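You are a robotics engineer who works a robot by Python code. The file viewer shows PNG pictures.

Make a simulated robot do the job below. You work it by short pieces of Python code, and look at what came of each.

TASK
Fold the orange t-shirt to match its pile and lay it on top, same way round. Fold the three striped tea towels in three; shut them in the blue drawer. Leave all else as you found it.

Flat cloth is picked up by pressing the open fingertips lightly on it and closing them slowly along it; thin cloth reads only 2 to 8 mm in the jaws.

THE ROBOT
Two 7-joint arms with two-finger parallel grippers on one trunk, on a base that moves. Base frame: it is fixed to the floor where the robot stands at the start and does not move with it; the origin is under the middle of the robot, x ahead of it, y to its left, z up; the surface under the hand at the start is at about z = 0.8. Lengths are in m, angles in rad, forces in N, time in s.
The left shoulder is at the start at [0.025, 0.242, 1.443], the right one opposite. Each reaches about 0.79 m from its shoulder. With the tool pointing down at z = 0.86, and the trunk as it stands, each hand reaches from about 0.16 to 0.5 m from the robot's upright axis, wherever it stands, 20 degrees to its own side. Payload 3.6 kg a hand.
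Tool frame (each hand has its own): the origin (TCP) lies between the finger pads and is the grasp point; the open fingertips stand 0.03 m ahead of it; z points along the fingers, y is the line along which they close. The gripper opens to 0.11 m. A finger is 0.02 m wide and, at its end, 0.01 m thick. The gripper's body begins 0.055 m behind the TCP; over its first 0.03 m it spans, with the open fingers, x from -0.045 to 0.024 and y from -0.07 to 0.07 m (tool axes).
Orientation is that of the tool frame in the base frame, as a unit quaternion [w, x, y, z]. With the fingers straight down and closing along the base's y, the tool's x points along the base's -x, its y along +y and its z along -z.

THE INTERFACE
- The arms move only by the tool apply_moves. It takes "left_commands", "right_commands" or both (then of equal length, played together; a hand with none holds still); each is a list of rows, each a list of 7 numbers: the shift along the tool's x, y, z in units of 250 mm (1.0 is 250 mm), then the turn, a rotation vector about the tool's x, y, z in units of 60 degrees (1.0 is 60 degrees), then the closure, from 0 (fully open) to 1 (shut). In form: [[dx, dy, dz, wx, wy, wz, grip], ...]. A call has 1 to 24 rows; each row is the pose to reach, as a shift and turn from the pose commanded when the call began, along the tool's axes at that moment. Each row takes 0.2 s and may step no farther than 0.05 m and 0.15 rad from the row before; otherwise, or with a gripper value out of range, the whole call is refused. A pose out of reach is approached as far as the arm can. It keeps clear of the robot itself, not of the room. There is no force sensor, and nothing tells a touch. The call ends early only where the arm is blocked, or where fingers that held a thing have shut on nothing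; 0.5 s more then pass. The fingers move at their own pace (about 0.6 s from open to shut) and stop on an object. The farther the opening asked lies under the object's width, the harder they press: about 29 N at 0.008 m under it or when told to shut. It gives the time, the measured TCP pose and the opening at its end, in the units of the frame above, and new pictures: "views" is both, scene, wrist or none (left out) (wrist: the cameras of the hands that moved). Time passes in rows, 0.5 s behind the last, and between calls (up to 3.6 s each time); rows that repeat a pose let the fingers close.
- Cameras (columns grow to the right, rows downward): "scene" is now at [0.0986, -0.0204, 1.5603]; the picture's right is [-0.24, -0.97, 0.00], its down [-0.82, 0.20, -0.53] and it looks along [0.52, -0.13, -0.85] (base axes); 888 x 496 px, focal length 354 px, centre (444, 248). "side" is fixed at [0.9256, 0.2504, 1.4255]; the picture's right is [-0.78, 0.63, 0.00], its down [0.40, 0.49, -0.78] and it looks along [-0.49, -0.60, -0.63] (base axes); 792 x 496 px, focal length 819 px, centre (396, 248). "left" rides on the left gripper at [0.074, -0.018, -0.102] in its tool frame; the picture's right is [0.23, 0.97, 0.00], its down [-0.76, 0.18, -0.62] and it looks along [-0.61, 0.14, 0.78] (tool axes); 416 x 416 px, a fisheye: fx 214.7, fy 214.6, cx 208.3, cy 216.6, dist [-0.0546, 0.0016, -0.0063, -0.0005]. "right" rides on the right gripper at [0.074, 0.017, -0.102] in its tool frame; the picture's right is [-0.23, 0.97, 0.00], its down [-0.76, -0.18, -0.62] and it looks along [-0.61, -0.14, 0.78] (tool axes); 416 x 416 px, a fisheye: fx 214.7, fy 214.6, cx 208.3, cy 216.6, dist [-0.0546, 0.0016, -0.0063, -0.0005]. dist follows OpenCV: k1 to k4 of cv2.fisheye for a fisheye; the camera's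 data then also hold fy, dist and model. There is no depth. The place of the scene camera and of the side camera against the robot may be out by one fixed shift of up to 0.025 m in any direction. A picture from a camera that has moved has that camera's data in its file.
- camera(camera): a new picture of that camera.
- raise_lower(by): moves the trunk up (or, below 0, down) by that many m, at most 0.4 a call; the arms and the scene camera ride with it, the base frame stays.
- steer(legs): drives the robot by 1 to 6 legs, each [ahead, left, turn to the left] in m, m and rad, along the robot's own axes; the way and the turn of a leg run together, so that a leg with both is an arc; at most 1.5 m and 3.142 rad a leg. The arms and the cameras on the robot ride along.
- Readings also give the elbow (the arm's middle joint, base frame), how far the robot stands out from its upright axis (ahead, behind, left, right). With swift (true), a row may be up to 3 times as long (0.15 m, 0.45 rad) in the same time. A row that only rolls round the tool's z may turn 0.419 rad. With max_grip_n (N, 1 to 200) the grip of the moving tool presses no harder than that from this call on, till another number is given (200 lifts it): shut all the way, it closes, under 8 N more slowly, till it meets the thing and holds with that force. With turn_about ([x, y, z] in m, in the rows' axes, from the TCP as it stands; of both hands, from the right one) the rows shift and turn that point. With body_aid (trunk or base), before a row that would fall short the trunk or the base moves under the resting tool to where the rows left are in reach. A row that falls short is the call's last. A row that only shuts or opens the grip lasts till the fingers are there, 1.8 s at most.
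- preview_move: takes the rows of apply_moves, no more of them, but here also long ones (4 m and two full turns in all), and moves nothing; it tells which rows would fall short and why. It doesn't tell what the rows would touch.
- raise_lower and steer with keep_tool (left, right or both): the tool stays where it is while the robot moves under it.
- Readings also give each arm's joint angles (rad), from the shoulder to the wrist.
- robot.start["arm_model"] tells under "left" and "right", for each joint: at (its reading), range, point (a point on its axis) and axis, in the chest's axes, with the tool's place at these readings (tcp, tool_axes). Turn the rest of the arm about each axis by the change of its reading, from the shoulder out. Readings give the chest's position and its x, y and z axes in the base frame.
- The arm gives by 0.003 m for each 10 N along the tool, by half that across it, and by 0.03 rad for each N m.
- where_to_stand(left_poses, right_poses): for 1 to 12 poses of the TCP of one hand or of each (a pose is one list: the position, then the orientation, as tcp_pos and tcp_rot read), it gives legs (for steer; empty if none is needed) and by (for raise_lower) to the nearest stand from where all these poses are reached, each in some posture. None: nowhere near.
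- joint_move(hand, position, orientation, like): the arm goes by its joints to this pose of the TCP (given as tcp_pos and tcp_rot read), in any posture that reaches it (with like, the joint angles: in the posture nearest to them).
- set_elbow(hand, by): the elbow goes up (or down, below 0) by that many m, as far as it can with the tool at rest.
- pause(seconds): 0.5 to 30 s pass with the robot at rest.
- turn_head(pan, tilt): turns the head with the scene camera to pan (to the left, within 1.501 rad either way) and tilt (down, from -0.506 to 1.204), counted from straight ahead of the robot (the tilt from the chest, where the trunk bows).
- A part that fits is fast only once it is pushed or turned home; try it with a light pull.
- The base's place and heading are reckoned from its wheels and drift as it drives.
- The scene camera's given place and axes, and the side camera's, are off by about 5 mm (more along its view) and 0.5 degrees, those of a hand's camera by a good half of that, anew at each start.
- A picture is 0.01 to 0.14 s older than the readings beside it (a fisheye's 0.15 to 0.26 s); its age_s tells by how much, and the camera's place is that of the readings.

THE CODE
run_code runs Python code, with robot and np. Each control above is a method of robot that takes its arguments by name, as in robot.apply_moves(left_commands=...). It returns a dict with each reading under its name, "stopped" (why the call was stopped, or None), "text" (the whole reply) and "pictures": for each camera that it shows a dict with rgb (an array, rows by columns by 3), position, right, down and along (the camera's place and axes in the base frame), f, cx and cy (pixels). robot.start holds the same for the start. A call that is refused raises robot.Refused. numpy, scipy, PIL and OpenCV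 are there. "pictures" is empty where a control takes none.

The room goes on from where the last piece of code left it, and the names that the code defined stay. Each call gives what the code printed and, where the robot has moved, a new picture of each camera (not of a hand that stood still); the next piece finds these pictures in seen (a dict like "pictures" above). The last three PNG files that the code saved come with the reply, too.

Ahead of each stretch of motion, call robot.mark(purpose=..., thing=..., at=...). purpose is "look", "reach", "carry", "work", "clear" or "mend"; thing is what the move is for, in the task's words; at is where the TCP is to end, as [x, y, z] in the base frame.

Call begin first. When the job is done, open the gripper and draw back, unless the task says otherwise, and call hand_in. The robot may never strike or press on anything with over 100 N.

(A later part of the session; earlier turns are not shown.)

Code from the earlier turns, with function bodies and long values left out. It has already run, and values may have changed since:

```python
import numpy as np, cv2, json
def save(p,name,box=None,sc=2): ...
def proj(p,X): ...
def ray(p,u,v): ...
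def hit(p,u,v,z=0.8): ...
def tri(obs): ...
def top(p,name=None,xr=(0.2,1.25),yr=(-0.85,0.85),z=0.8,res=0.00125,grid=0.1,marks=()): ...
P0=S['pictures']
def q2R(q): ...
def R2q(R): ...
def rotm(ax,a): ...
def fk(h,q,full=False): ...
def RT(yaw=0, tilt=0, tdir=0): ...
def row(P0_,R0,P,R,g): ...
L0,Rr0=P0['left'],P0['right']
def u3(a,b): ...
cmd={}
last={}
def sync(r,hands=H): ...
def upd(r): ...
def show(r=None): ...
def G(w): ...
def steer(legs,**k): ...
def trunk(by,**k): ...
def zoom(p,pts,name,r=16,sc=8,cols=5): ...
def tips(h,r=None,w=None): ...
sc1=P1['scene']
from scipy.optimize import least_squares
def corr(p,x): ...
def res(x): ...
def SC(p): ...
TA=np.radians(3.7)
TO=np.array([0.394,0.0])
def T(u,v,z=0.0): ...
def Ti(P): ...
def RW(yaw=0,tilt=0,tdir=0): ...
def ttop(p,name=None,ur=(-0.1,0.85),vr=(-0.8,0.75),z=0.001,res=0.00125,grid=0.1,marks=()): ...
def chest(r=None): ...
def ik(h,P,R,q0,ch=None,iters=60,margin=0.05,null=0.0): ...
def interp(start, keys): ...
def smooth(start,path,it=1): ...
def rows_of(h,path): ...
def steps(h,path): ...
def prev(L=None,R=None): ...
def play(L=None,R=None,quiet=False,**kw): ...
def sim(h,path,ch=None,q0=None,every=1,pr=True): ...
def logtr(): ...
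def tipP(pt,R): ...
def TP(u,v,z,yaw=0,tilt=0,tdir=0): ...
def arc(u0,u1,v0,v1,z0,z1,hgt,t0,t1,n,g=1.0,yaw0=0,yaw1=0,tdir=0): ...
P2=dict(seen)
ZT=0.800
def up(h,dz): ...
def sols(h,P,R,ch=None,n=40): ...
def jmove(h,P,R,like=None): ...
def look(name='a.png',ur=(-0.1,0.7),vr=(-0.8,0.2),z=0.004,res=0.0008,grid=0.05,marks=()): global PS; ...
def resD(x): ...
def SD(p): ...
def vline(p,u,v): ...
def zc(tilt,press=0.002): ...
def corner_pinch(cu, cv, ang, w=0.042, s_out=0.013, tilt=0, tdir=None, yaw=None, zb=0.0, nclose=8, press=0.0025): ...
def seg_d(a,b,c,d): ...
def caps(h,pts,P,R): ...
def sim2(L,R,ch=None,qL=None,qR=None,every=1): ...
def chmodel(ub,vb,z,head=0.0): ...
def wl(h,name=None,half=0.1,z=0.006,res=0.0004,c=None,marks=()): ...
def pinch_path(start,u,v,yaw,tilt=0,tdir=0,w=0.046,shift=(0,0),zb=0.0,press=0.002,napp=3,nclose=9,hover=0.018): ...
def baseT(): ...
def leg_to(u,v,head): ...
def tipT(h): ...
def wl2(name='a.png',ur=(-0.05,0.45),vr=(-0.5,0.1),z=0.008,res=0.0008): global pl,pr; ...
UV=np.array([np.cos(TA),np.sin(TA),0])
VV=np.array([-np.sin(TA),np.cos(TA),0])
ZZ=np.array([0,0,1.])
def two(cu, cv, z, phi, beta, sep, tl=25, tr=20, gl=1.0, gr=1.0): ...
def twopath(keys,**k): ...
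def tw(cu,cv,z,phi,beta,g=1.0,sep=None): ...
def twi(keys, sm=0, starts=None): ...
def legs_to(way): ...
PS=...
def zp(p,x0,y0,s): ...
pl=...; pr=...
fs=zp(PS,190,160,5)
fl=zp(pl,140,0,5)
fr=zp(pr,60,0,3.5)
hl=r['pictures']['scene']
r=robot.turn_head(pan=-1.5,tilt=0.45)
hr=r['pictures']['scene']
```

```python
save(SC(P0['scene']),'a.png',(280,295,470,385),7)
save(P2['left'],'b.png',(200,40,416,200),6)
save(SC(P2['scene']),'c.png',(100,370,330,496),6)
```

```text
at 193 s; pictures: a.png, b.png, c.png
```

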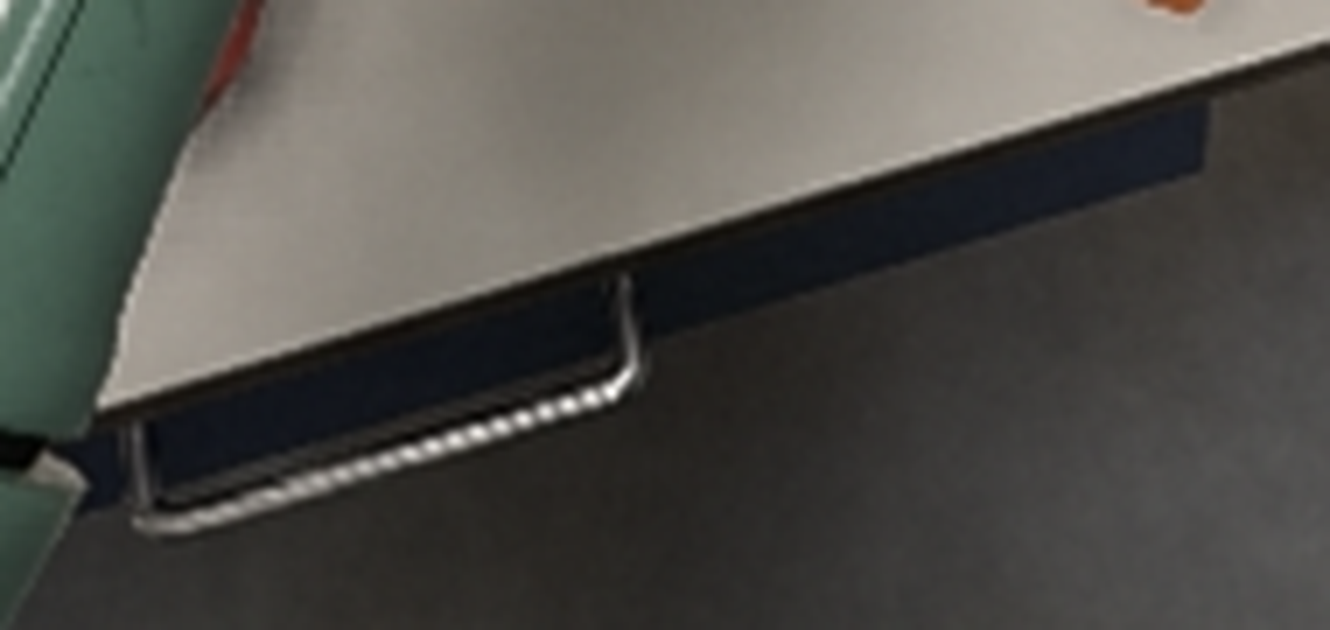

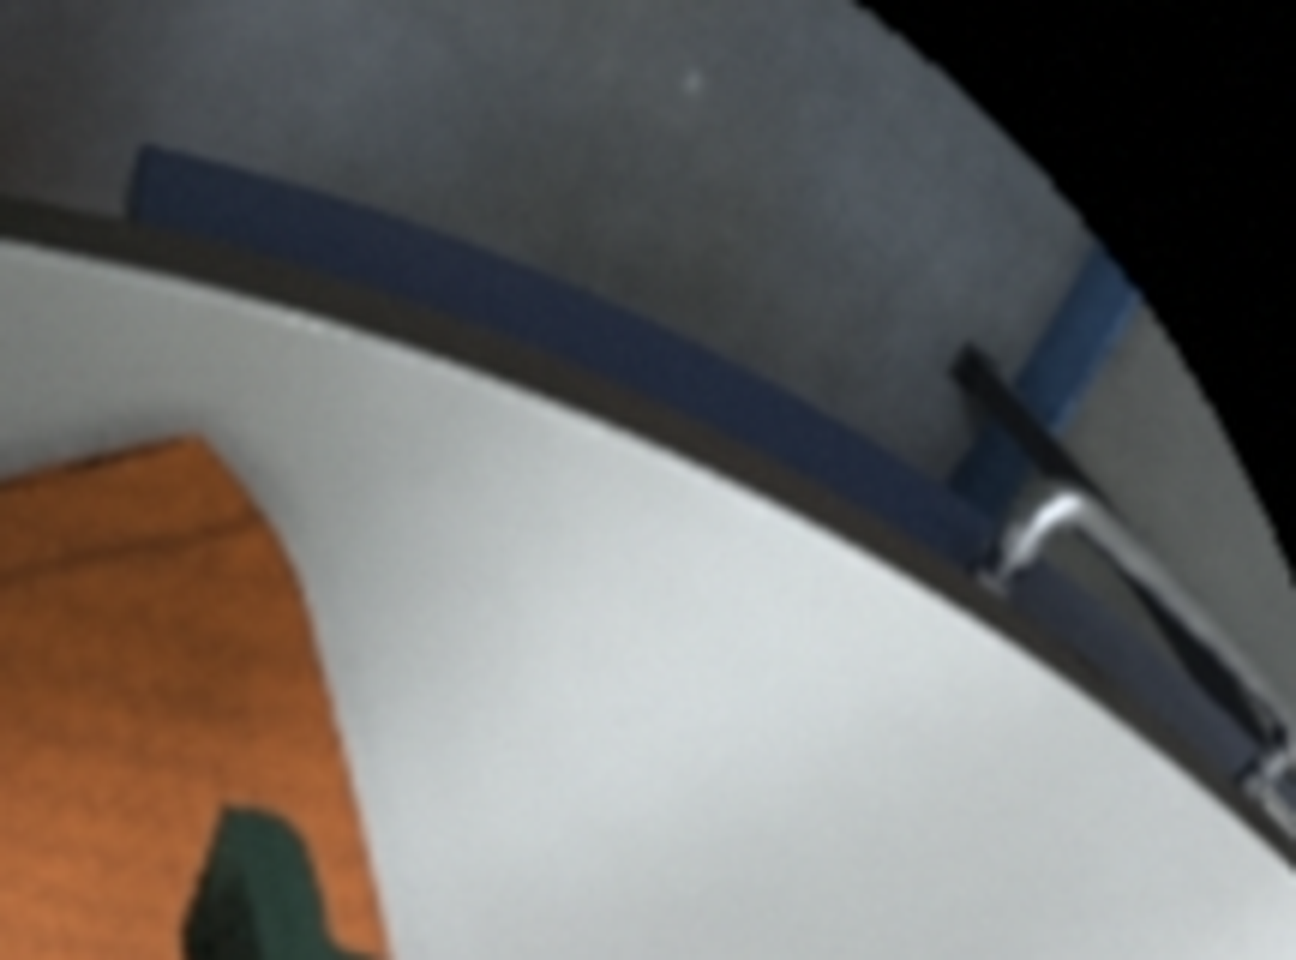

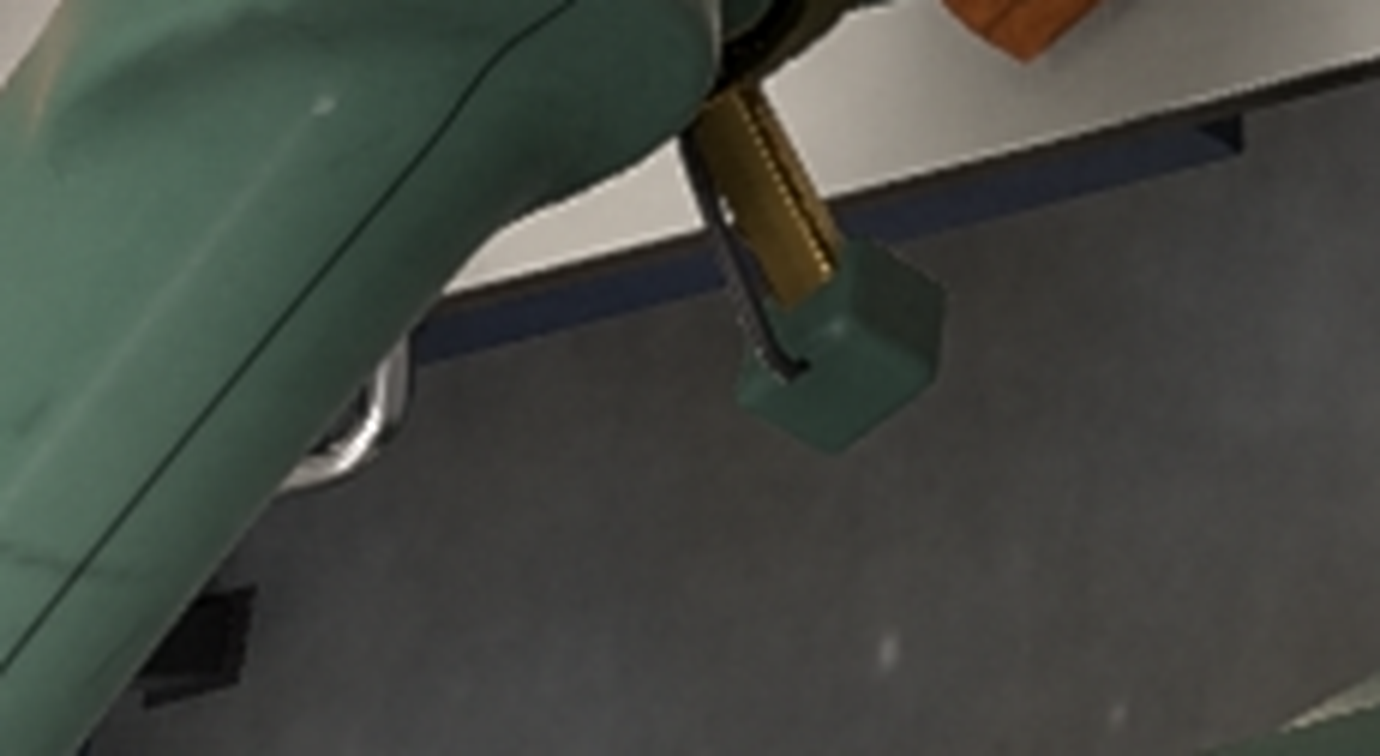

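```python
f0=zp(SC(P0['scene']),280,295,7); f2=zp(P2['left'],200,40,6); f3=zp(SC(P2['scene']),100,370,6); fL=zp(L0,0,0,3)
for n,o in {'handle right bend':[f0(630,380),f2(1062,503),f3(365,455),fL(708,300)],'handle left bend':[f0(150,520),fL(928,360)],'front lower right':[f0(1203,172),f2(145,145),f3(1243,152)],'right foot':[f0(620,278),f2(990,580)]}.items():
    X_,e=tri(o); print(n,Ti(X_).round(3),np.round(e,3))
```

```text
handle right bend [-0.011  0.078 -0.093] [0.002 0.003 0.003 0.003]
handle left bend [-0.013  0.238 -0.093] [0.003 0.003]
front lower right [ 0.027 -0.144 -0.168] [0.005 0.008 0.004]
right foot [ 0.025  0.077 -0.099] [0. 0.]
at 193 s; pictures: none, as the robot has not moved
```

```python
print('counter',Ti(hit(SC(hl),455/1.6,535/1.6,0.9)).round(2),Ti(hit(SC(hl),360/1.6,635/1.6,0.9)).round(2),'cloth',Ti(hit(SC(hl),105/1.6,600/1.6,0.9)).round(2))
def RH(az,tilt,roll):
    # fingers leaned by tilt toward az; roll about the fingers (0: closing horizontal, camera below/behind)
    return RW(az,tilt,az)@rotm([0,0,1],np.radians(roll))
ch=chmodel(-0.33,-0.41,1.2,25)
for roll in(90,-90):
    Rh=RH(25,75,roll); print(roll,'cam dir',Ti(T(0,0)+Rh[:,0]).round(2))
    sim('left',[(T(-0.07,0.07,-0.08),Rh,0),(T(-0.01,0.10,-0.095),Rh,0),(T(-0.17,0.10,-0.095),Rh,0),(T(-0.33,0.10,-0.095),Rh,0)],ch)
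```

```text
counter [-0.78  0.68  0.1 ] [-0.78  0.51  0.1 ] cloth [-1.15  0.44  0.1 ]
90 cam dir [-0.42  0.91 -0.  ]
left 0 [-0.06  0.67 -0.59  1.53 -1.38 -0.63  0.83] err 0.0 0.0 elbow [-0.47 -0.01  0.14]
left 1 [ 0.17  0.59 -0.66  1.28 -1.46 -0.54  0.91] err 0.0 0.0 elbow [-0.41 -0.    0.13]
left 2 [-0.23  0.84 -0.6   1.49 -1.57 -0.81  1.27] err 0.0 0.0 elbow [-0.51  0.01  0.18]
left 3 [-0.57  0.95 -0.57  1.4  -1.66 -1.2   1.7 ] err 0.0 0.0 elbow [-0.57  0.02  0.23]
-90 cam dir [ 0.42 -0.91 -0.  ]
left 0 [-0.2   0.24 -0.01  1.53  0.17  0.14  1.58] err 0.0 0.0 elbow [-0.47 -0.12  0.1 ]
left 1 [ 0.03  0.25 -0.07  1.28  0.16  0.17  1.58] err 0.0 0.0 elbow [-0.4  -0.09  0.09]
left 2 [-0.39  0.42  0.02  1.49  0.18  0.38  1.62] err 0.0 0.0 elbow [-0.53 -0.09  0.14]
left 3 [-0.71  0.53  0.09  1.4   0.11  0.82  1.61] err 0.0 0.0 elbow [-0.6  -0.09  0.2 ]
at 193 s; pictures: none, as the robot has not moved
```

```python
robot.mark(purpose='reach',thing='blue drawer',at=list(T(-0.02,0.11,-0.09)))
r=robot.turn_head(pan=0.0,tilt=1.0); upd(r)
r=steer([leg_to(-0.33,-0.41,23)]); print(baseT(),tipT('left'),tipT('right'))
Rh=RH(25,65,-90)
Lp=smooth(cmd['left'],interp(cmd['left'],[(T(-0.095,0.065,0.14),Rh,G(0.045),12)]))
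Rp=smooth(cmd['right'],interp(cmd['right'],[(*TP(0.10,-0.25,0.24,60,45,10),G(0.05),5),(*TP(0.18,-0.47,0.33,15,45,0),G(0.05),7)]))
sim2(Lp,Rp,every=4)
if prev(Lp,Rp) and play(Lp,Rp):
    r=trunk(-0.2); logtr(); print(tipT('left'),tipT('right'))
```

```text
t 199.3 stopped None base [0.0882, -0.4438, 0.459] chest [0.0969, -0.44, 1.4032] pitch 1.3 trunk [-0.517, 0.247] out [0.45, 0.3, 0.35, 0.3]
  left [0.3261 0.0184 0.993 ] err mm [0. 0. 0.] rot err 0.0 w 0.0281 elbow [-0.0668, -0.1871, 1.1001] q [-0.251, 0.182, 0.031, 1.957, 0.236, -0.862, 1.67]
  right [ 0.3282 -0.2031  0.9955] err mm [0. 0. 0.] rot err 0.0 w 0.0281 elbow [0.3321, -0.5231, 1.1369] q [0.557, -0.112, -1.656, 1.504, 0.295, -2.016, 1.009]
(np.float64(-0.3338020344702951), np.float64(-0.4231409715254385), np.float64(22.598762796504786)) [-0.045104    0.0344839   0.17564128] [-0.05673702 -0.18924047  0.17733078]
0 L [-0.3  0.2  0.   1.9  0.2 -0.8  1.7] e0.000 [-0.48 -0.16  0.3 ] R [ 0.6 -0.1 -1.6  1.6  0.3 -2.   1. ] e0.000 [-0.09 -0.53  0.34] gap 0.080
4 L [-0.3  0.2  0.1  1.8  0.3 -0.6  1.7] e0.000 [-0.49 -0.15  0.3 ] R [ 0.6  0.1 -1.1  1.7  0.5 -2.1  1.1] e0.000 [-0.06 -0.57  0.34] gap 0.163
8 L [-0.3  0.3  0.1  1.7  0.3 -0.4  1.7] e0.000 [-0.49 -0.14  0.31] R [ 0.4  0.3 -0.8  2.1  0.5 -2.2  1.3] e0.000 [-0.07 -0.64  0.32] gap 0.316
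11 L [-0.3  0.3  0.1  1.7  0.4 -0.2  1.6] e0.000 [-0.5  -0.13  0.31] R [ 0.3  0.3 -0.4  2.2  0.6 -2.3  1.3] e0.000 [-0.09 -0.67  0.32] gap 0.373
left 12 steps [0.006 0.03 ]
right 12 steps [0.036 0.121]
every row is in reach
t 202.9 stopped None base [0.0882, -0.4438, 0.459] chest [0.0972, -0.4399, 1.4032] pitch 1.3 trunk [-0.517, 0.247] out [0.47, 0.3, 0.4, 0.41]
  left [0.2963 0.0586 0.9406] err mm [ 1.3 -0.1  0.6] rot err 0.001 w 0.0439 elbow [-0.093, -0.1632, 1.1111] q [-0.302, 0.29, 0.065, 1.662, 0.347, -0.253, 1.655]
  right [ 0.5824 -0.4585  1.1511] err mm [-0.4  0.3 -0.1] rot err 0.003 w 0.0502 elbow [0.3619, -0.694, 1.1259] q [0.298, 0.379, -0.487, 2.25, 0.681, -2.283, 1.426]
t 205.9 stopped None base [0.0881, -0.4438, 0.459] chest [0.1328, -0.4223, 1.2027] pitch 7.7 trunk [-0.317, 0.447] out [0.47, 0.3, 0.4, 0.4]
  left [0.2951 0.058  0.7408] err mm [0. 0. 0.] rot err 0.0 w 0.0439 elbow [-0.0819, -0.1801, 0.914] q [-0.312, 0.213, 0.159, 1.758, 0.641, -0.257, 1.302]
  right [ 0.5829 -0.4587  0.952 ] err mm [0. 0. 0.] rot err 0.0 w 0.0502 elbow [0.3669, -0.6831, 0.911] q [0.297, 0.353, -0.459, 2.389, 0.667, -2.372, 1.433]
TR [1.203 0.05  7.666]
[-0.07032082  0.07577261 -0.07188251] [ 0.18006819 -0.4698046   0.13073701]
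at 206 s; pictures: scene, right, left, side
```

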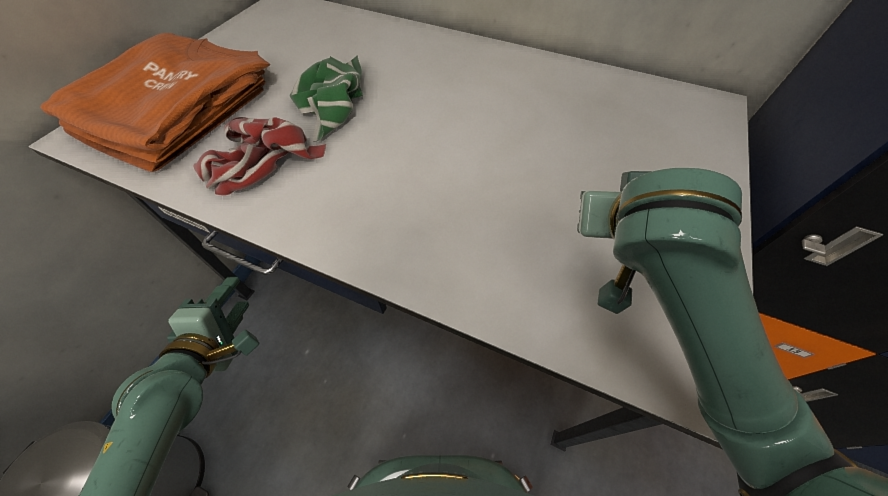

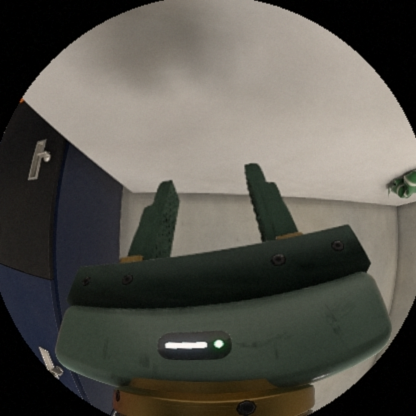

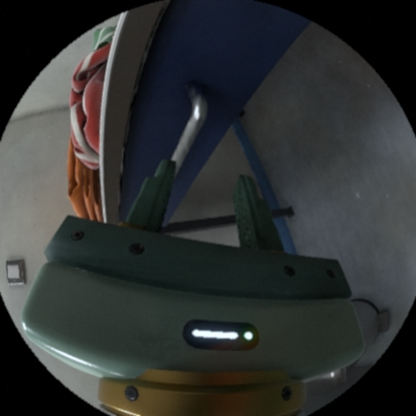

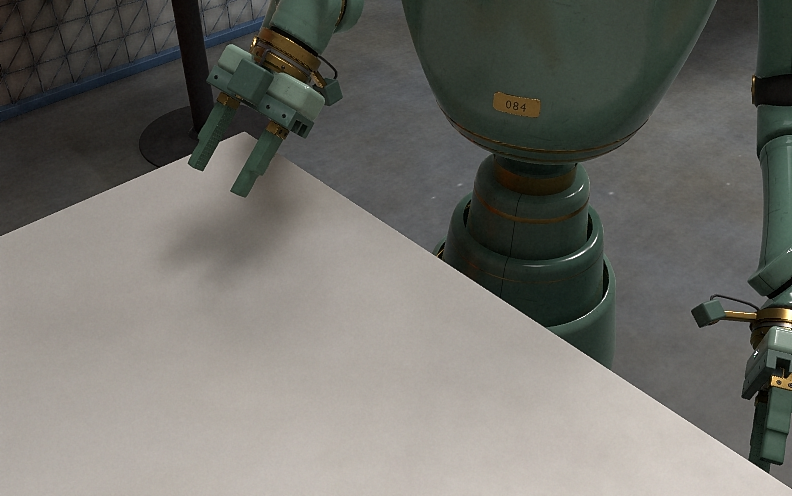

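```python
from scipy.ndimage import map_coordinates
def edgepts(p,kind):
    g=p['rgb'].astype(float).min(2); out=[]
    s=np.linspace(-0.04,0.04,81)
    for a in(np.arange(-0.68,0.66,0.02) if kind=='front' else np.arange(0.03,0.76,0.02)):
        Xs=np.array([T(t,a) if kind=='front' else T(a,-0.708+t) for t in s]); uv=proj(p,Xs)
        if uv[:,0].min()<2 or uv[:,0].max()>g.shape[1]-3 or uv[:,1].min()<2 or uv[:,1].max()>g.shape[0]-3: continue
        val=map_coordinates(g,[uv[:,1],uv[:,0]],order=1); d=np.convolve(np.gradient(val),np.ones(3)/3,'same'); i=int(np.argmax(d[8:-8]))+8
        col=p['rgb'][int(uv[i+7,1]),int(uv[i+7,0])].astype(int)
        if val[i+7]>115 and col.max()-col.min()<22 and val[i-4]<85: out.append((a,s[i]))
    return np.array(out)
def register(p=None,apply=True):
    global TO,TA,UV,VV
    p=p or SC(robot.camera(camera='scene')['pictures']['scene'])
    f=edgepts(p,'front'); e=edgepts(p,'right')
    def res(x):
        r=list(f[:,1]-(x[0]-x[2]*f[:,0])) if len(f) else []
        r+=list(e[:,1]-(x[1]+x[2]*e[:,0])) if len(e) else []
        return np.r_[r,x*0.02]
    x=least_squares(res,np.zeros(3),loss='cauchy',f_scale=0.002).x
    print('register',len(f),len(e),x.round(4))
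    if apply:
        TO=T(x[0],x[1])[:2]; TA=TA+x[2]; UV=np.array([np.cos(TA),np.sin(TA),0]); VV=np.array([-np.sin(TA),np.cos(TA),0])
    return p
PS=register(); pl=robot.camera(camera='left')['pictures']['left']
save(PS,'a.png',(140,190,400,330),5); save(pl,'b.png',(110,40,290,220),5)
print(baseT(),tipT('left'))
```

```text
register 61 25 [ 0.0048 -0.0157 -0.019 ]
(np.float64(-0.3309067352551068), np.float64(-0.41375154068034176), np.float64(23.685757323187573)) [-0.07683768  0.09006607 -0.07188251]
at 206 s; pictures: a.png, b.png
```

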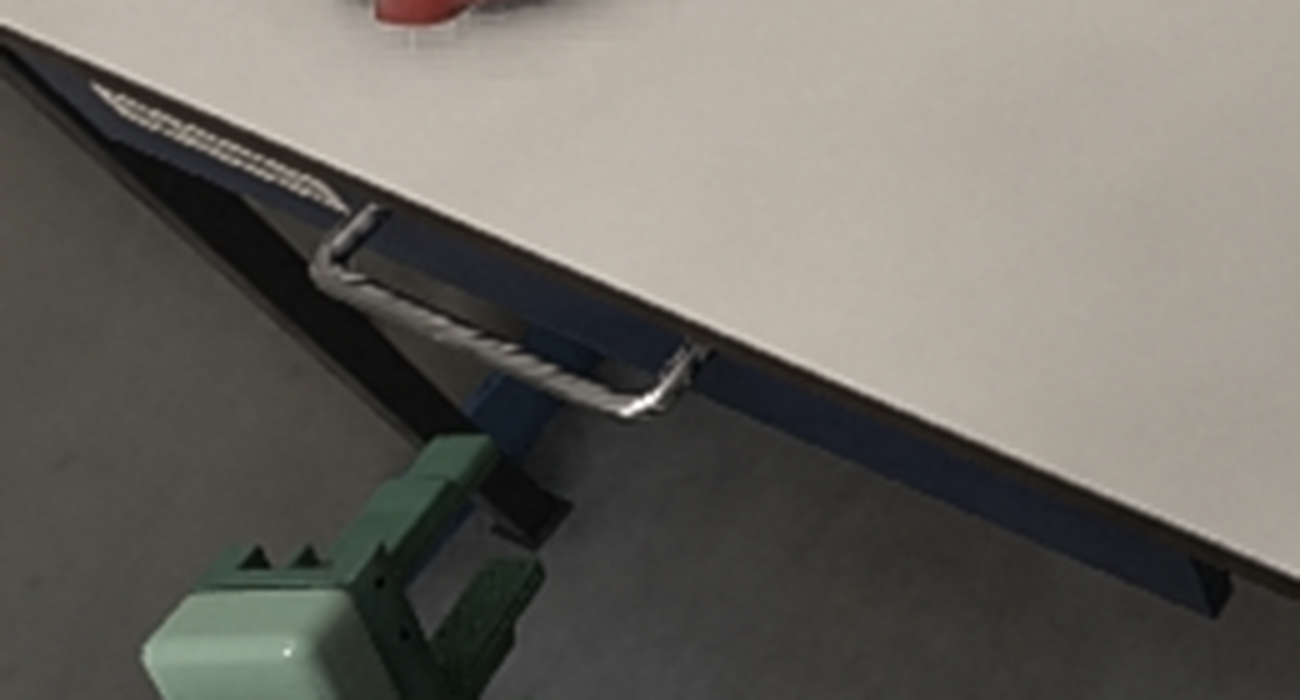

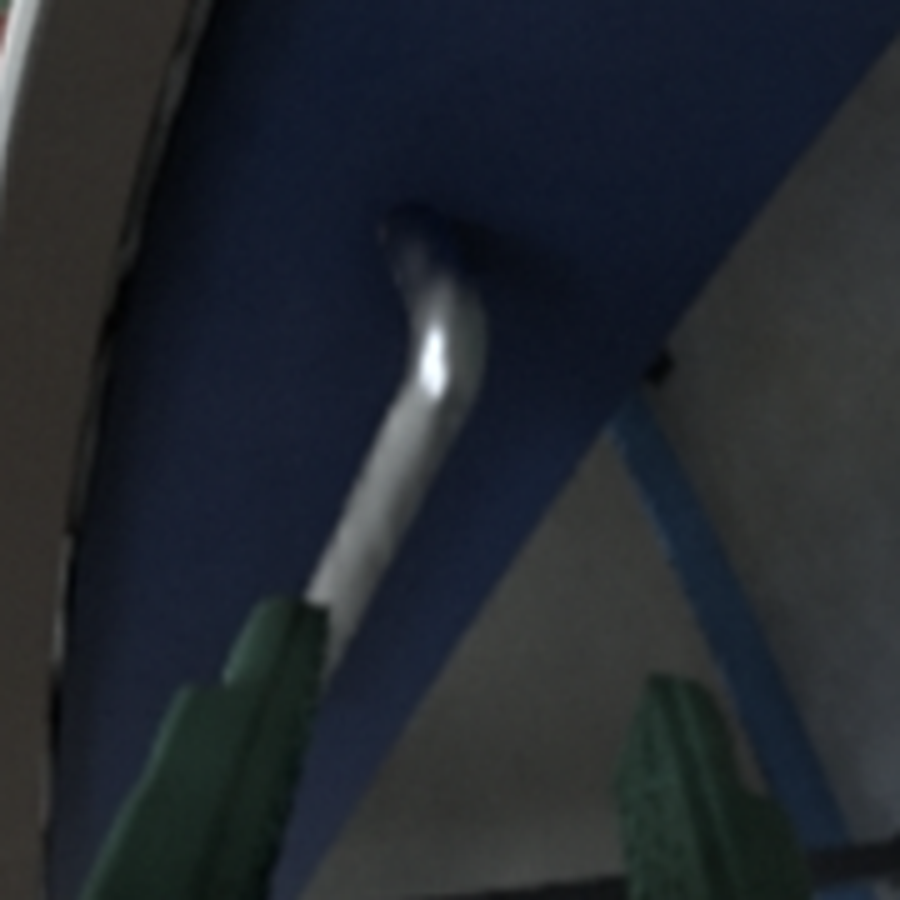

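```python
fs=zp(PS,140,190,5); fl=zp(pl,110,40,5)
print(Ti(tri([fs(645,402),fl(447,360)])[0]).round(3),Ti(tri([fs(697,352),fl(410,235)])[0]).round(3))
for a,b in((400,460),(340,580)):
    w=ray(*fl(a,b)); c_=pl['position']; t=(-0.016-Ti(c_)[0])/(w@UV); print(Ti(c_+t*w).round(3))
for a,b in((600,398),(480,350),(350,290)): print(Ti(hit(*fs(a,b),ZT-0.095)).round(3))
```

```text
[-0.012  0.075 -0.077] [ 0.013  0.066 -0.072]
[-0.016  0.098 -0.075]
[-0.016  0.133 -0.074]
[-0.013  0.103 -0.095]
[-0.015  0.161 -0.095]
[-0.014  0.23  -0.095]
at 206 s; pictures: none, as the robot has not moved
```

```python
Rh=RH(25,65,-90); bar=T(-0.017,0.135,-0.075)
Pg=bar-0.014*Rh[:,2]
Lp=smooth(cmd['left'],interp(cmd['left'],[(Pg-0.04*Rh[:,2],Rh,G(0.036),3),(Pg,Rh,None,4)]))
pull=interp(Lp[-1],[(Pg-0.30*UV,None,1,16)])
sim('left',Lp+pull,every=5)
if prev(Lp+pull,None): play(Lp,None)
pl=robot.camera(camera='left')['pictures']['left']; save(pl,'b.png',(110,60,290,260),5)
print(proj(pl,bar))
```

```text
left 0 [-0.26  0.23  0.15  1.72  0.65 -0.28  1.31] err 0.0 0.0 elbow [-0.48 -0.13  0.11]
left 5 [-0.06  0.3   0.09  1.52  0.69 -0.27  1.31] err 0.0 0.0 elbow [-0.43 -0.09  0.1 ]
left 10 [-0.25  0.43  0.08  1.6   0.77 -0.14  1.31] err 0.0 0.0 elbow [-0.49 -0.08  0.13]
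left 15 [-0.53  0.62  0.06  1.66  0.81  0.14  1.33] err 0.0 0.0 elbow [-0.56 -0.05  0.18]
left 20 [-0.79  0.77  0.04  1.62  0.72  0.49  1.39] err 0.0 0.0 elbow [-0.6  -0.03  0.24]
left 22 [-0.87  0.8   0.04  1.58  0.66  0.62  1.42] err 0.0 0.0 elbow [-0.61 -0.03  0.26]
left 23 steps [0.019 0.007]
every row is in reach
t 207.8 stopped None base [0.0881, -0.4438, 0.459] chest [0.1329, -0.4223, 1.2027] pitch 7.7 trunk [-0.317, 0.447] out [0.53, 0.3, 0.42, 0.4]
  left [0.3655 0.113  0.7305] err mm [ 0.1  0.2 -0.4] rot err 0.004 w 0.036 elbow [-0.0139, -0.121, 0.902] q [-0.024, 0.297, 0.077, 1.478, 0.693, -0.258, 1.293]
  right [ 0.5827 -0.4584  0.9511] err mm [-0.2  0.3 -0.9] rot err 0.0 w 0.0502 elbow [0.3669, -0.6831, 0.911] q [0.297, 0.353, -0.459, 2.389, 0.667, -2.37, 1.433]
[208.45326988 197.19656564]
at 208 s; pictures: scene, left, side, b.png
```

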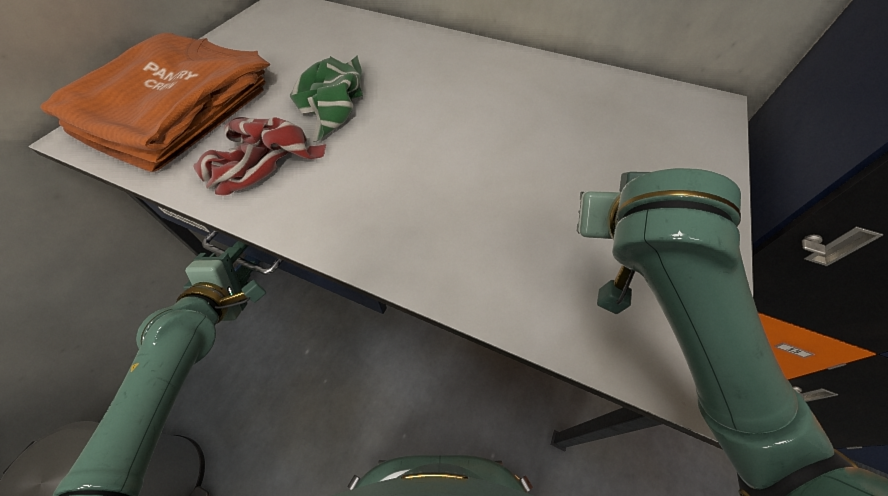

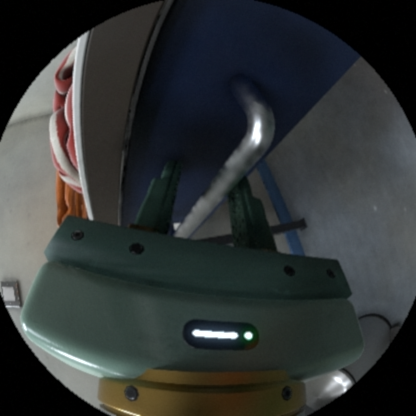

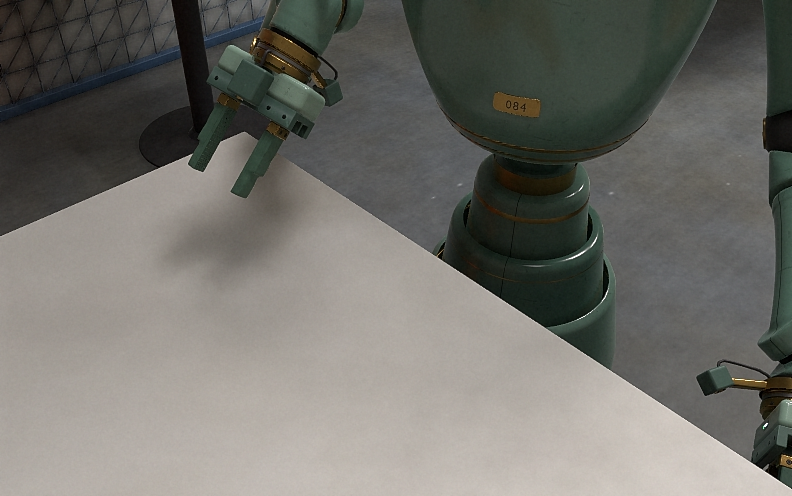

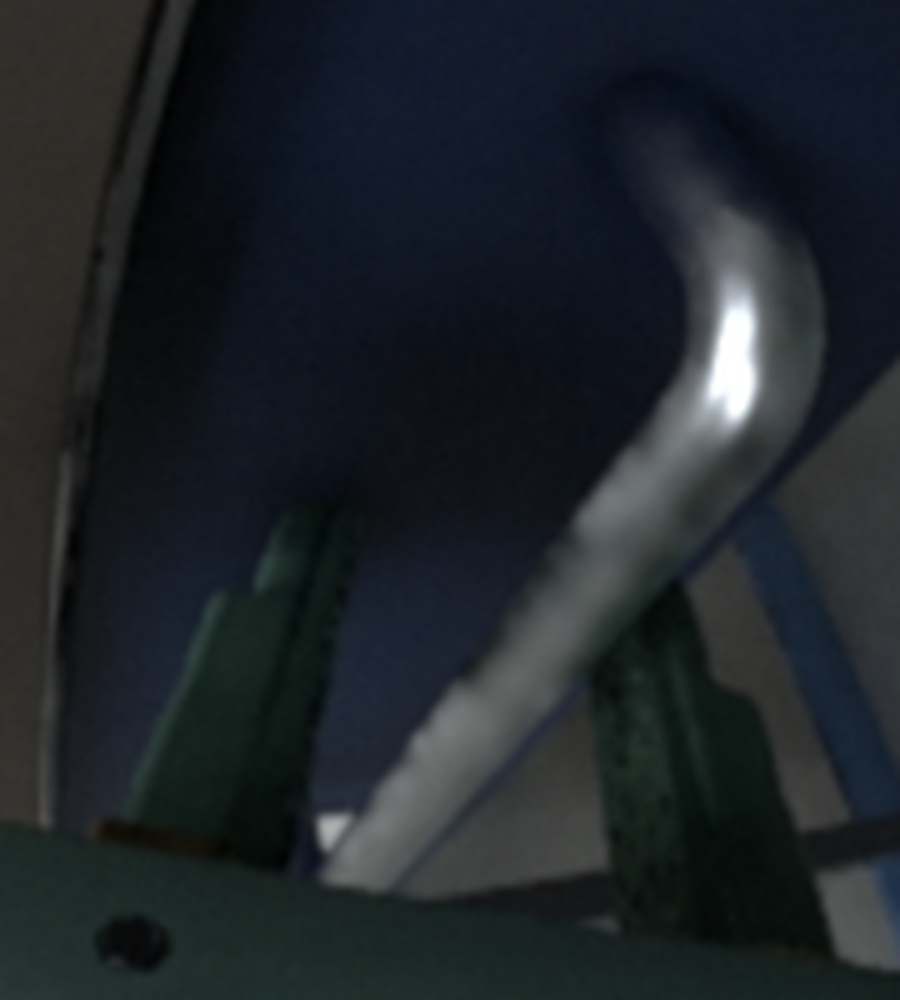

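```python
robot.mark(purpose='work',thing='blue drawer',at=list(Pg-0.2*UV))
Pg=Pg-0.0015*ZZ
play(interp(cmd['left'],[(Pg,None,1.0,3),(None,None,1.0,1)]),None)
Lp=smooth(cmd['left'],interp(cmd['left'],[(Pg-0.01*UV,None,1,2),(Pg-0.19*UV,None,1,11),(Pg-0.20*UV,None,1,1)]))
play(Lp,None); look(ur=(-0.45,0.3),vr=(-0.3,0.6),z=-0.11,res=0.0008)
```

```text
t 209.9 stopped None base [0.0881, -0.4438, 0.459] chest [0.1329, -0.4221, 1.2026] pitch 7.7 trunk [-0.317, 0.447] out [0.52, 0.3, 0.42, 0.4]
  left [0.3652 0.1125 0.728 ] err mm [-0.2 -0.3 -1.4] rot err 0.018 w 0.0155 elbow [-0.0162, -0.1178, 0.9029] q [-0.026, 0.311, 0.061, 1.47, 0.695, -0.239, 1.281]
  right [ 0.5828 -0.4582  0.951 ] err mm [-0.1  0.5 -1. ] rot err 0.0 w 0.0502 elbow [0.3669, -0.6831, 0.911] q [0.297, 0.353, -0.459, 2.389, 0.667, -2.368, 1.433]
t 213.2 stopped None base [0.0882, -0.4438, 0.459] chest [0.1342, -0.422, 1.2027] pitch 7.7 trunk [-0.317, 0.447] out [0.47, 0.3, 0.51, 0.41]
  left [0.1718 0.1033 0.7267] err mm [ 6.2 -0.4 -2.7] rot err 0.021 w 0.0152 elbow [-0.1688, -0.0821, 1.0012] q [-0.595, 0.682, 0.026, 1.639, 0.785, 0.274, 1.319]
  right [ 0.5838 -0.4583  0.9507] err mm [ 0.9  0.4 -1.3] rot err 0.003 w 0.0502 elbow [0.367, -0.6839, 0.9111] q [0.297, 0.354, -0.461, 2.388, 0.667, -2.368, 1.433]
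at 213 s; pictures: scene, left, side, a.png
```

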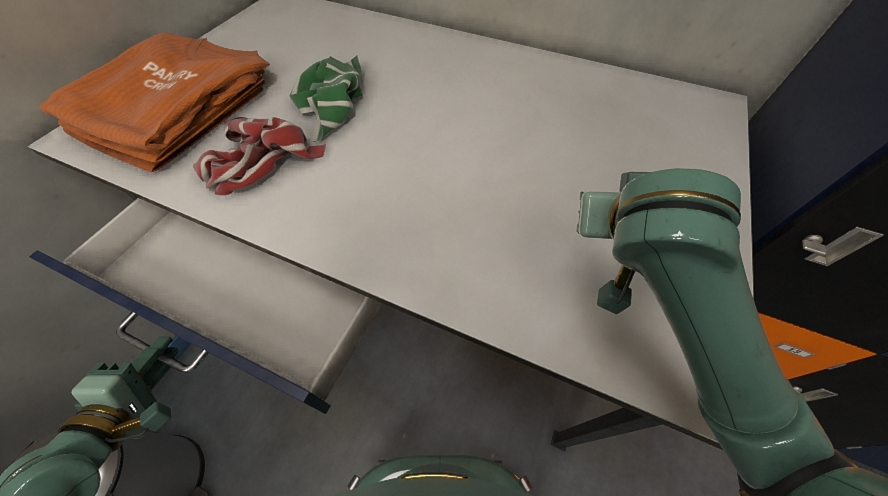

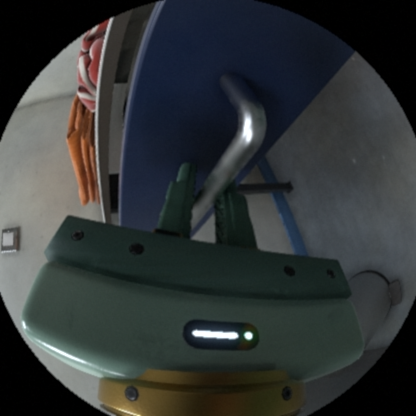

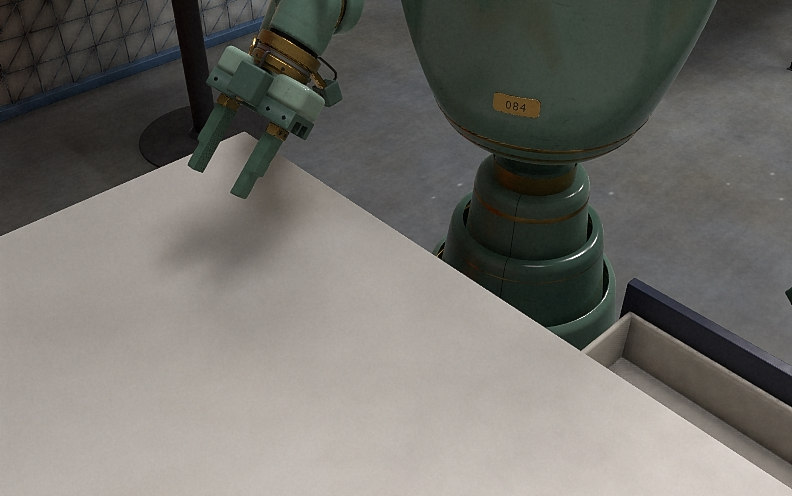

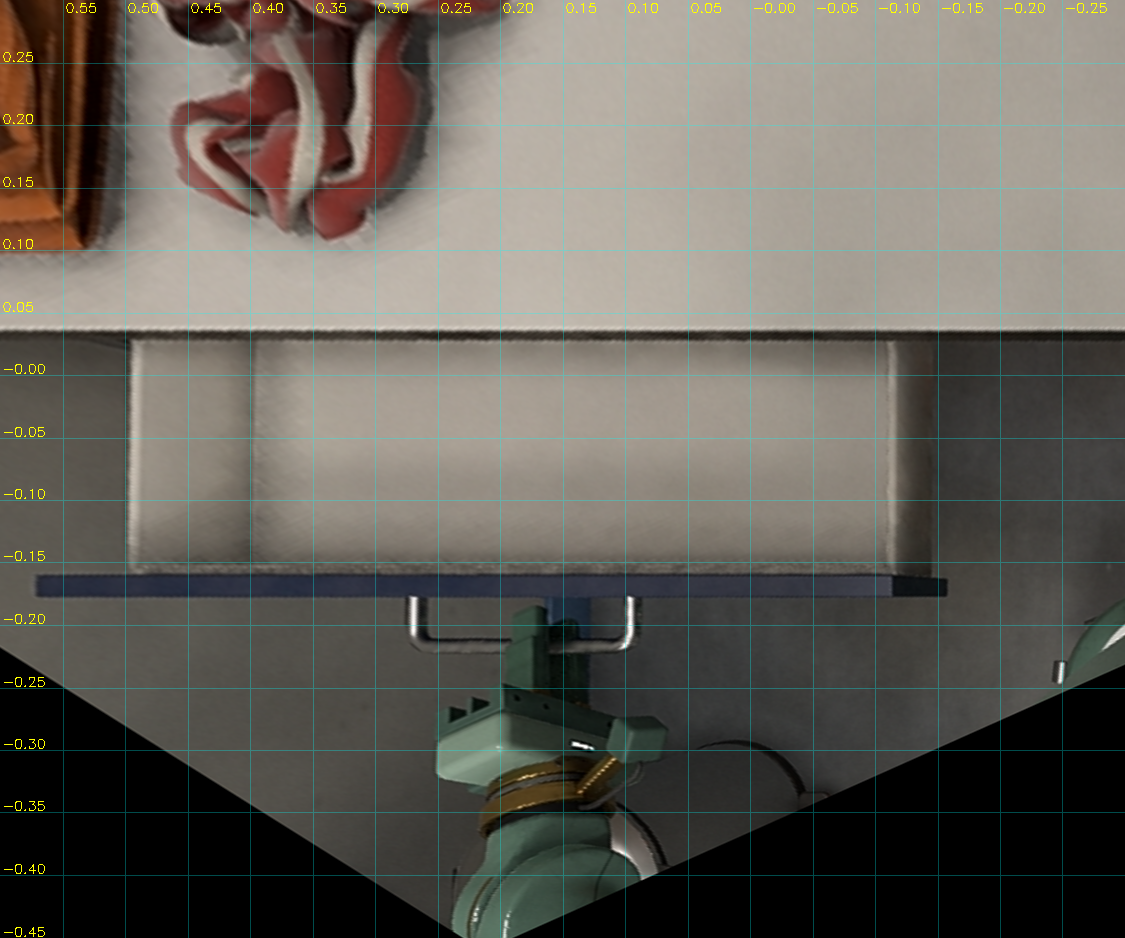

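```python
robot.mark(purpose='work',thing='blue drawer',at=list(Pg-0.3*UV))
Pg=Pg-0.002*ZZ
ok=play(interp(cmd['left'],[(Pg-0.212*UV,None,1,3)]),None)
```

```text
t 214.2 stopped None base [0.0882, -0.4438, 0.459] chest [0.1342, -0.4224, 1.2028] pitch 7.7 trunk [-0.317, 0.447] out [0.47, 0.3, 0.52, 0.41]
  left [0.1601 0.1028 0.7269] err mm [ 6.5 -0.3 -0.5] rot err 0.022 w 0.0152 elbow [-0.1741, -0.078, 1.009] q [-0.627, 0.707, 0.017, 1.632, 0.773, 0.325, 1.332]
  right [ 0.5837 -0.4585  0.9506] err mm [ 0.8  0.2 -1.4] rot err 0.003 w 0.0502 elbow [0.367, -0.6839, 0.9111] q [0.297, 0.354, -0.461, 2.388, 0.665, -2.368, 1.433]
at 214 s; pictures: scene, left, side
```

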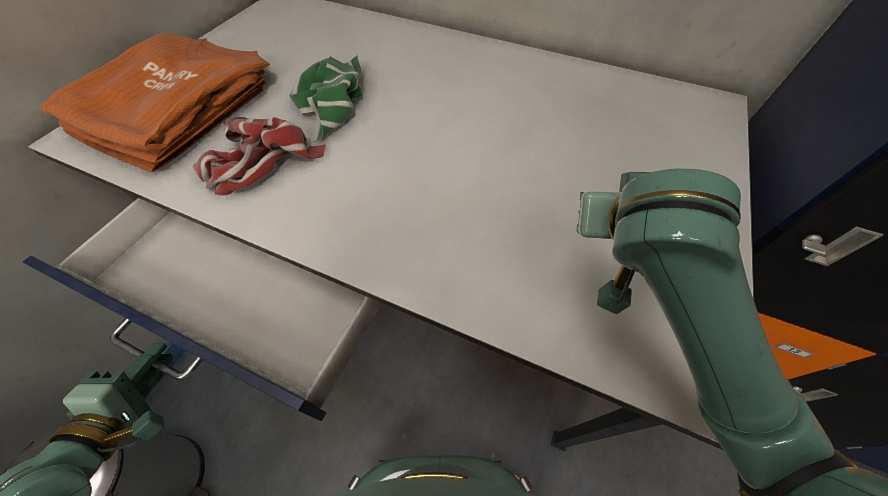

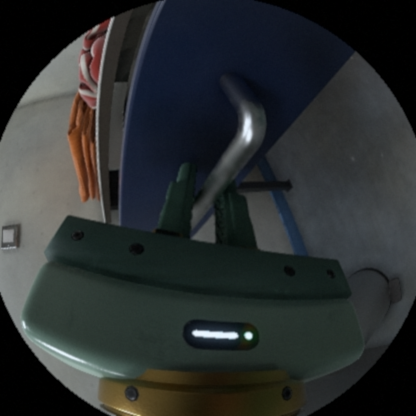

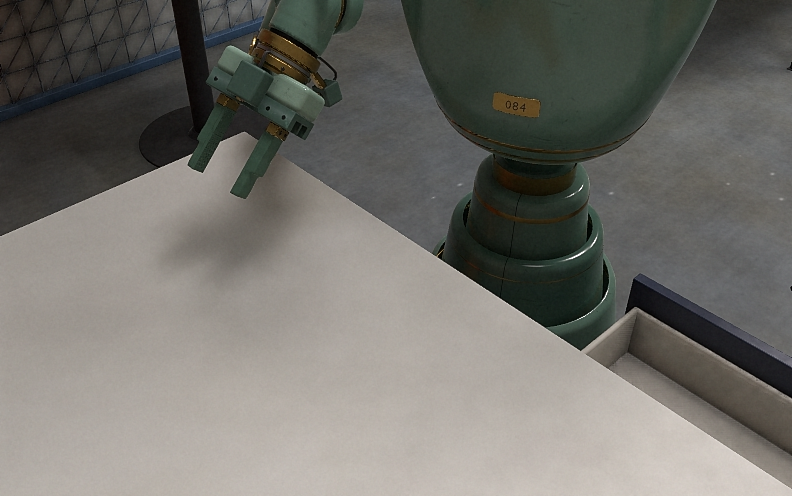

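```python
for d,n in((0.265,4),(0.295,3),(0.32,3)):
    Lp=interp(cmd['left'],[(Pg-d*UV,None,1,n)])
    if not prev(Lp,None): break
    ok=play(Lp,None,quiet=True); lag=(np.array(last['left_tcp_pos'])-(Pg-d*UV))@UV; print(d,round(lag,4),last['left_grip_width'])
    if not ok or lag>0.0095: break
show(); look(ur=(-0.45,0.3),vr=(-0.3,0.6),z=-0.11,res=0.0008)
```

```text
left 4 steps [0.013 0.   ]
every row is in reach
0.265 0.006 0.0152
left 3 steps [0.01 0.  ]
every row is in reach
0.295 0.0066 0.0152
left 3 steps [0.008 0.   ]
every row is in reach
0.32 0.0062 0.0152
t 217.2 stopped None base [0.0882, -0.4438, 0.459] chest [0.1339, -0.4222, 1.2027] pitch 7.7 trunk [-0.317, 0.447] out [0.47, 0.3, 0.56, 0.41]
  left [0.052  0.098  0.7261] err mm [ 6.2 -0.2 -1.3] rot err 0.023 w 0.0152 elbow [-0.2049, -0.0639, 1.0629] q [-0.874, 0.826, -0.005, 1.529, 0.625, 0.716, 1.405]
  right [ 0.5835 -0.4584  0.9508] err mm [ 0.6  0.3 -1.2] rot err 0.003 w 0.0502 elbow [0.3669, -0.683, 0.911] q [0.297, 0.353, -0.461, 2.388, 0.667, -2.368, 1.433]
at 217 s; pictures: scene, left, side, a.png
```

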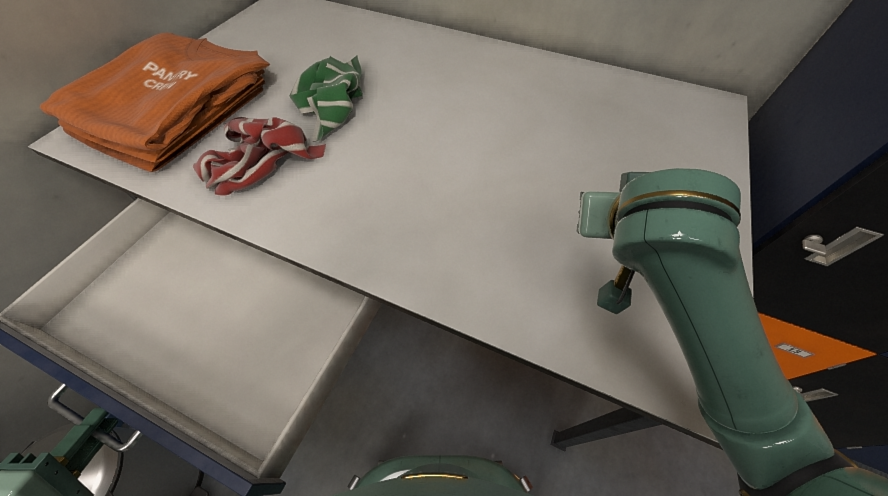

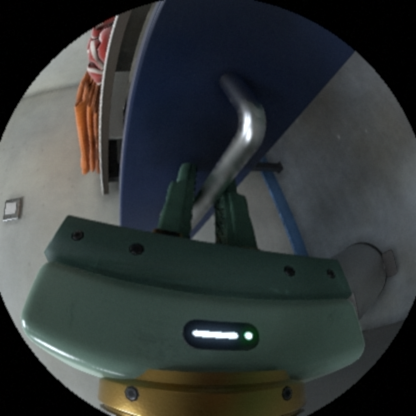

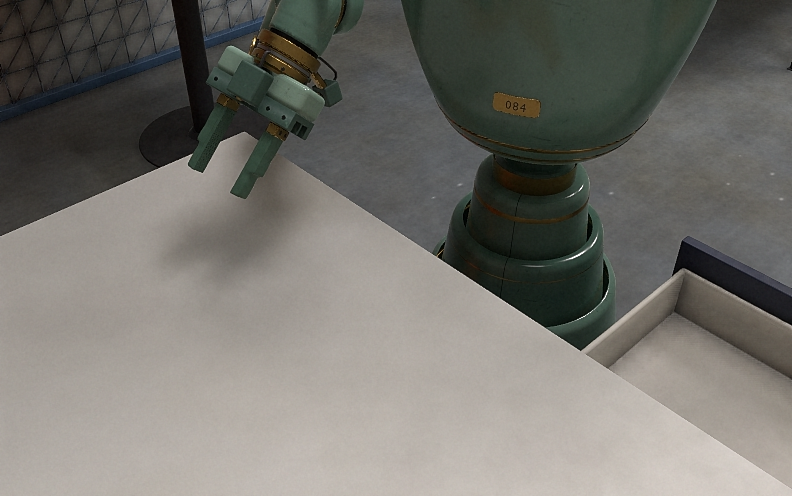

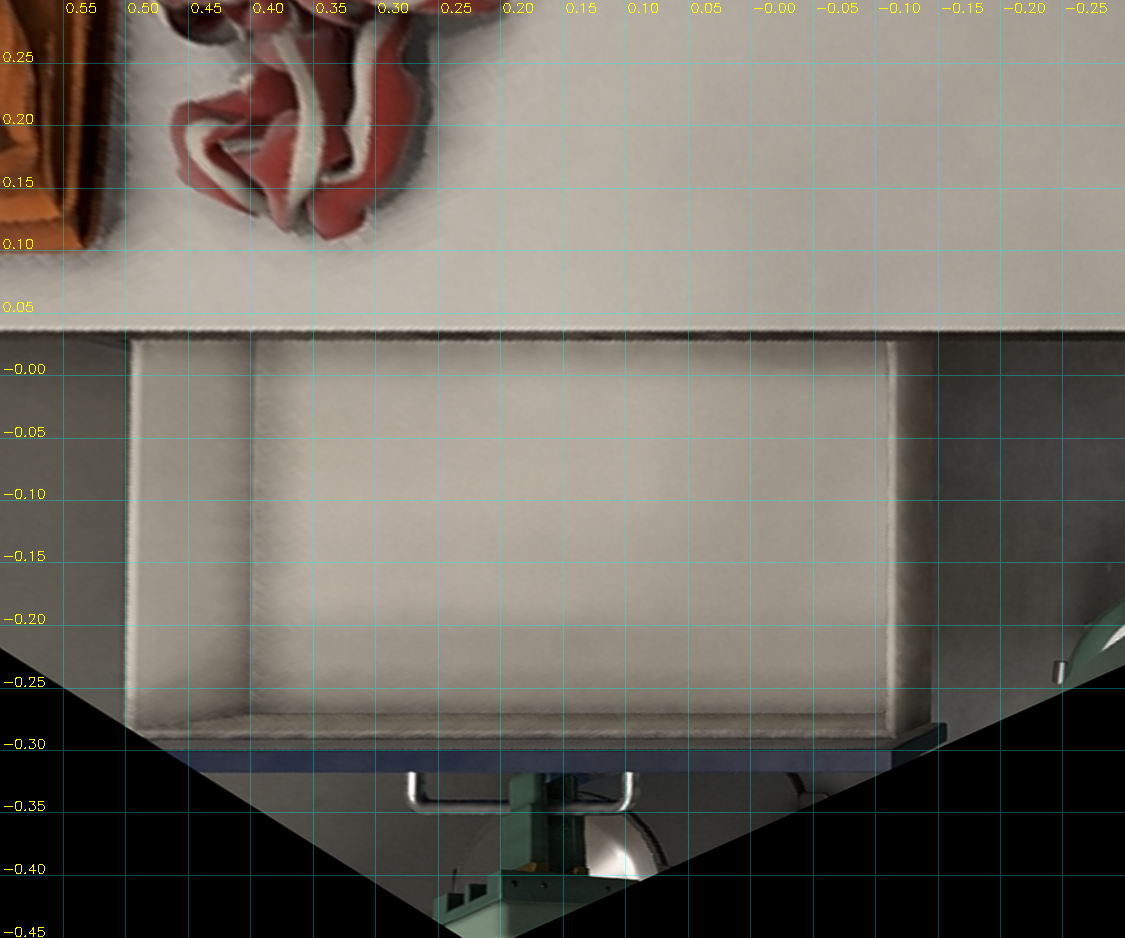

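```python
robot.mark(purpose='clear',thing='blue drawer',at=list(T(-0.36,0.10,0.04)))
Pc=np.array(last['left_tcp_pos']); DRAW=float((Pg-Pc)@UV); print('drawer out',DRAW)
Lp=interp(cmd['left'],[(Pc,None,G(0.036),2),(None,None,None,1)])
Lp+=smooth(Lp[-1],interp(Lp[-1],[(Pc-0.045*Rh[:,2],None,None,3),(Pc-0.05*Rh[:,2]+0.075*ZZ,RH(15,65,-90),None,4)]))
sim('left',Lp,every=3)
if prev(Lp,None): play(Lp,None)
pl=robot.camera(camera='left')['pictures']['left']; save(np.rot90(pl['rgb'],-1),'b.png',None,3)
```

```text
drawer out 0.31376916490091444
left 0 [-0.89  0.83  0.    1.54  0.64  0.7   1.41] err 0.0 0.0 elbow [-0.61 -0.02  0.27]
left 3 [-0.93  0.82  0.02  1.56  0.64  0.72  1.4 ] err 0.0 0.0 elbow [-0.61 -0.02  0.27]
left 6 [-1.1   0.73  0.22  1.66  0.37  0.69  1.61] err 0.0 0.0 elbow [-0.64 -0.05  0.3 ]
left 9 [-1.1   0.43  0.63  1.8  -0.66  0.74  2.45] err 0.0 0.0 elbow [-0.65 -0.13  0.29]
left 10 steps [0.019 0.044]
every row is in reach
t 219.7 stopped None base [0.0882, -0.4438, 0.459] chest [0.1328, -0.4221, 1.2041] pitch 7.6 trunk [-0.317, 0.447] out [0.47, 0.3, 0.59, 0.41]
  left [0.0123 0.0784 0.822 ] err mm [ 0.5  1.4 -0.2] rot err 0.005 w 0.0363 elbow [-0.2519, -0.1553, 1.105] q [-1.155, 0.52, 0.574, 1.791, -0.45, 0.698, 2.313]
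  right [ 0.583  -0.4583  0.9508] err mm [ 0.1  0.4 -1.2] rot err 0.003 w 0.0502 elbow [0.3668, -0.6851, 0.913] q [0.295, 0.36, -0.464, 2.384, 0.661, -2.36, 1.435]
at 220 s; pictures: scene, left, side, b.png
```

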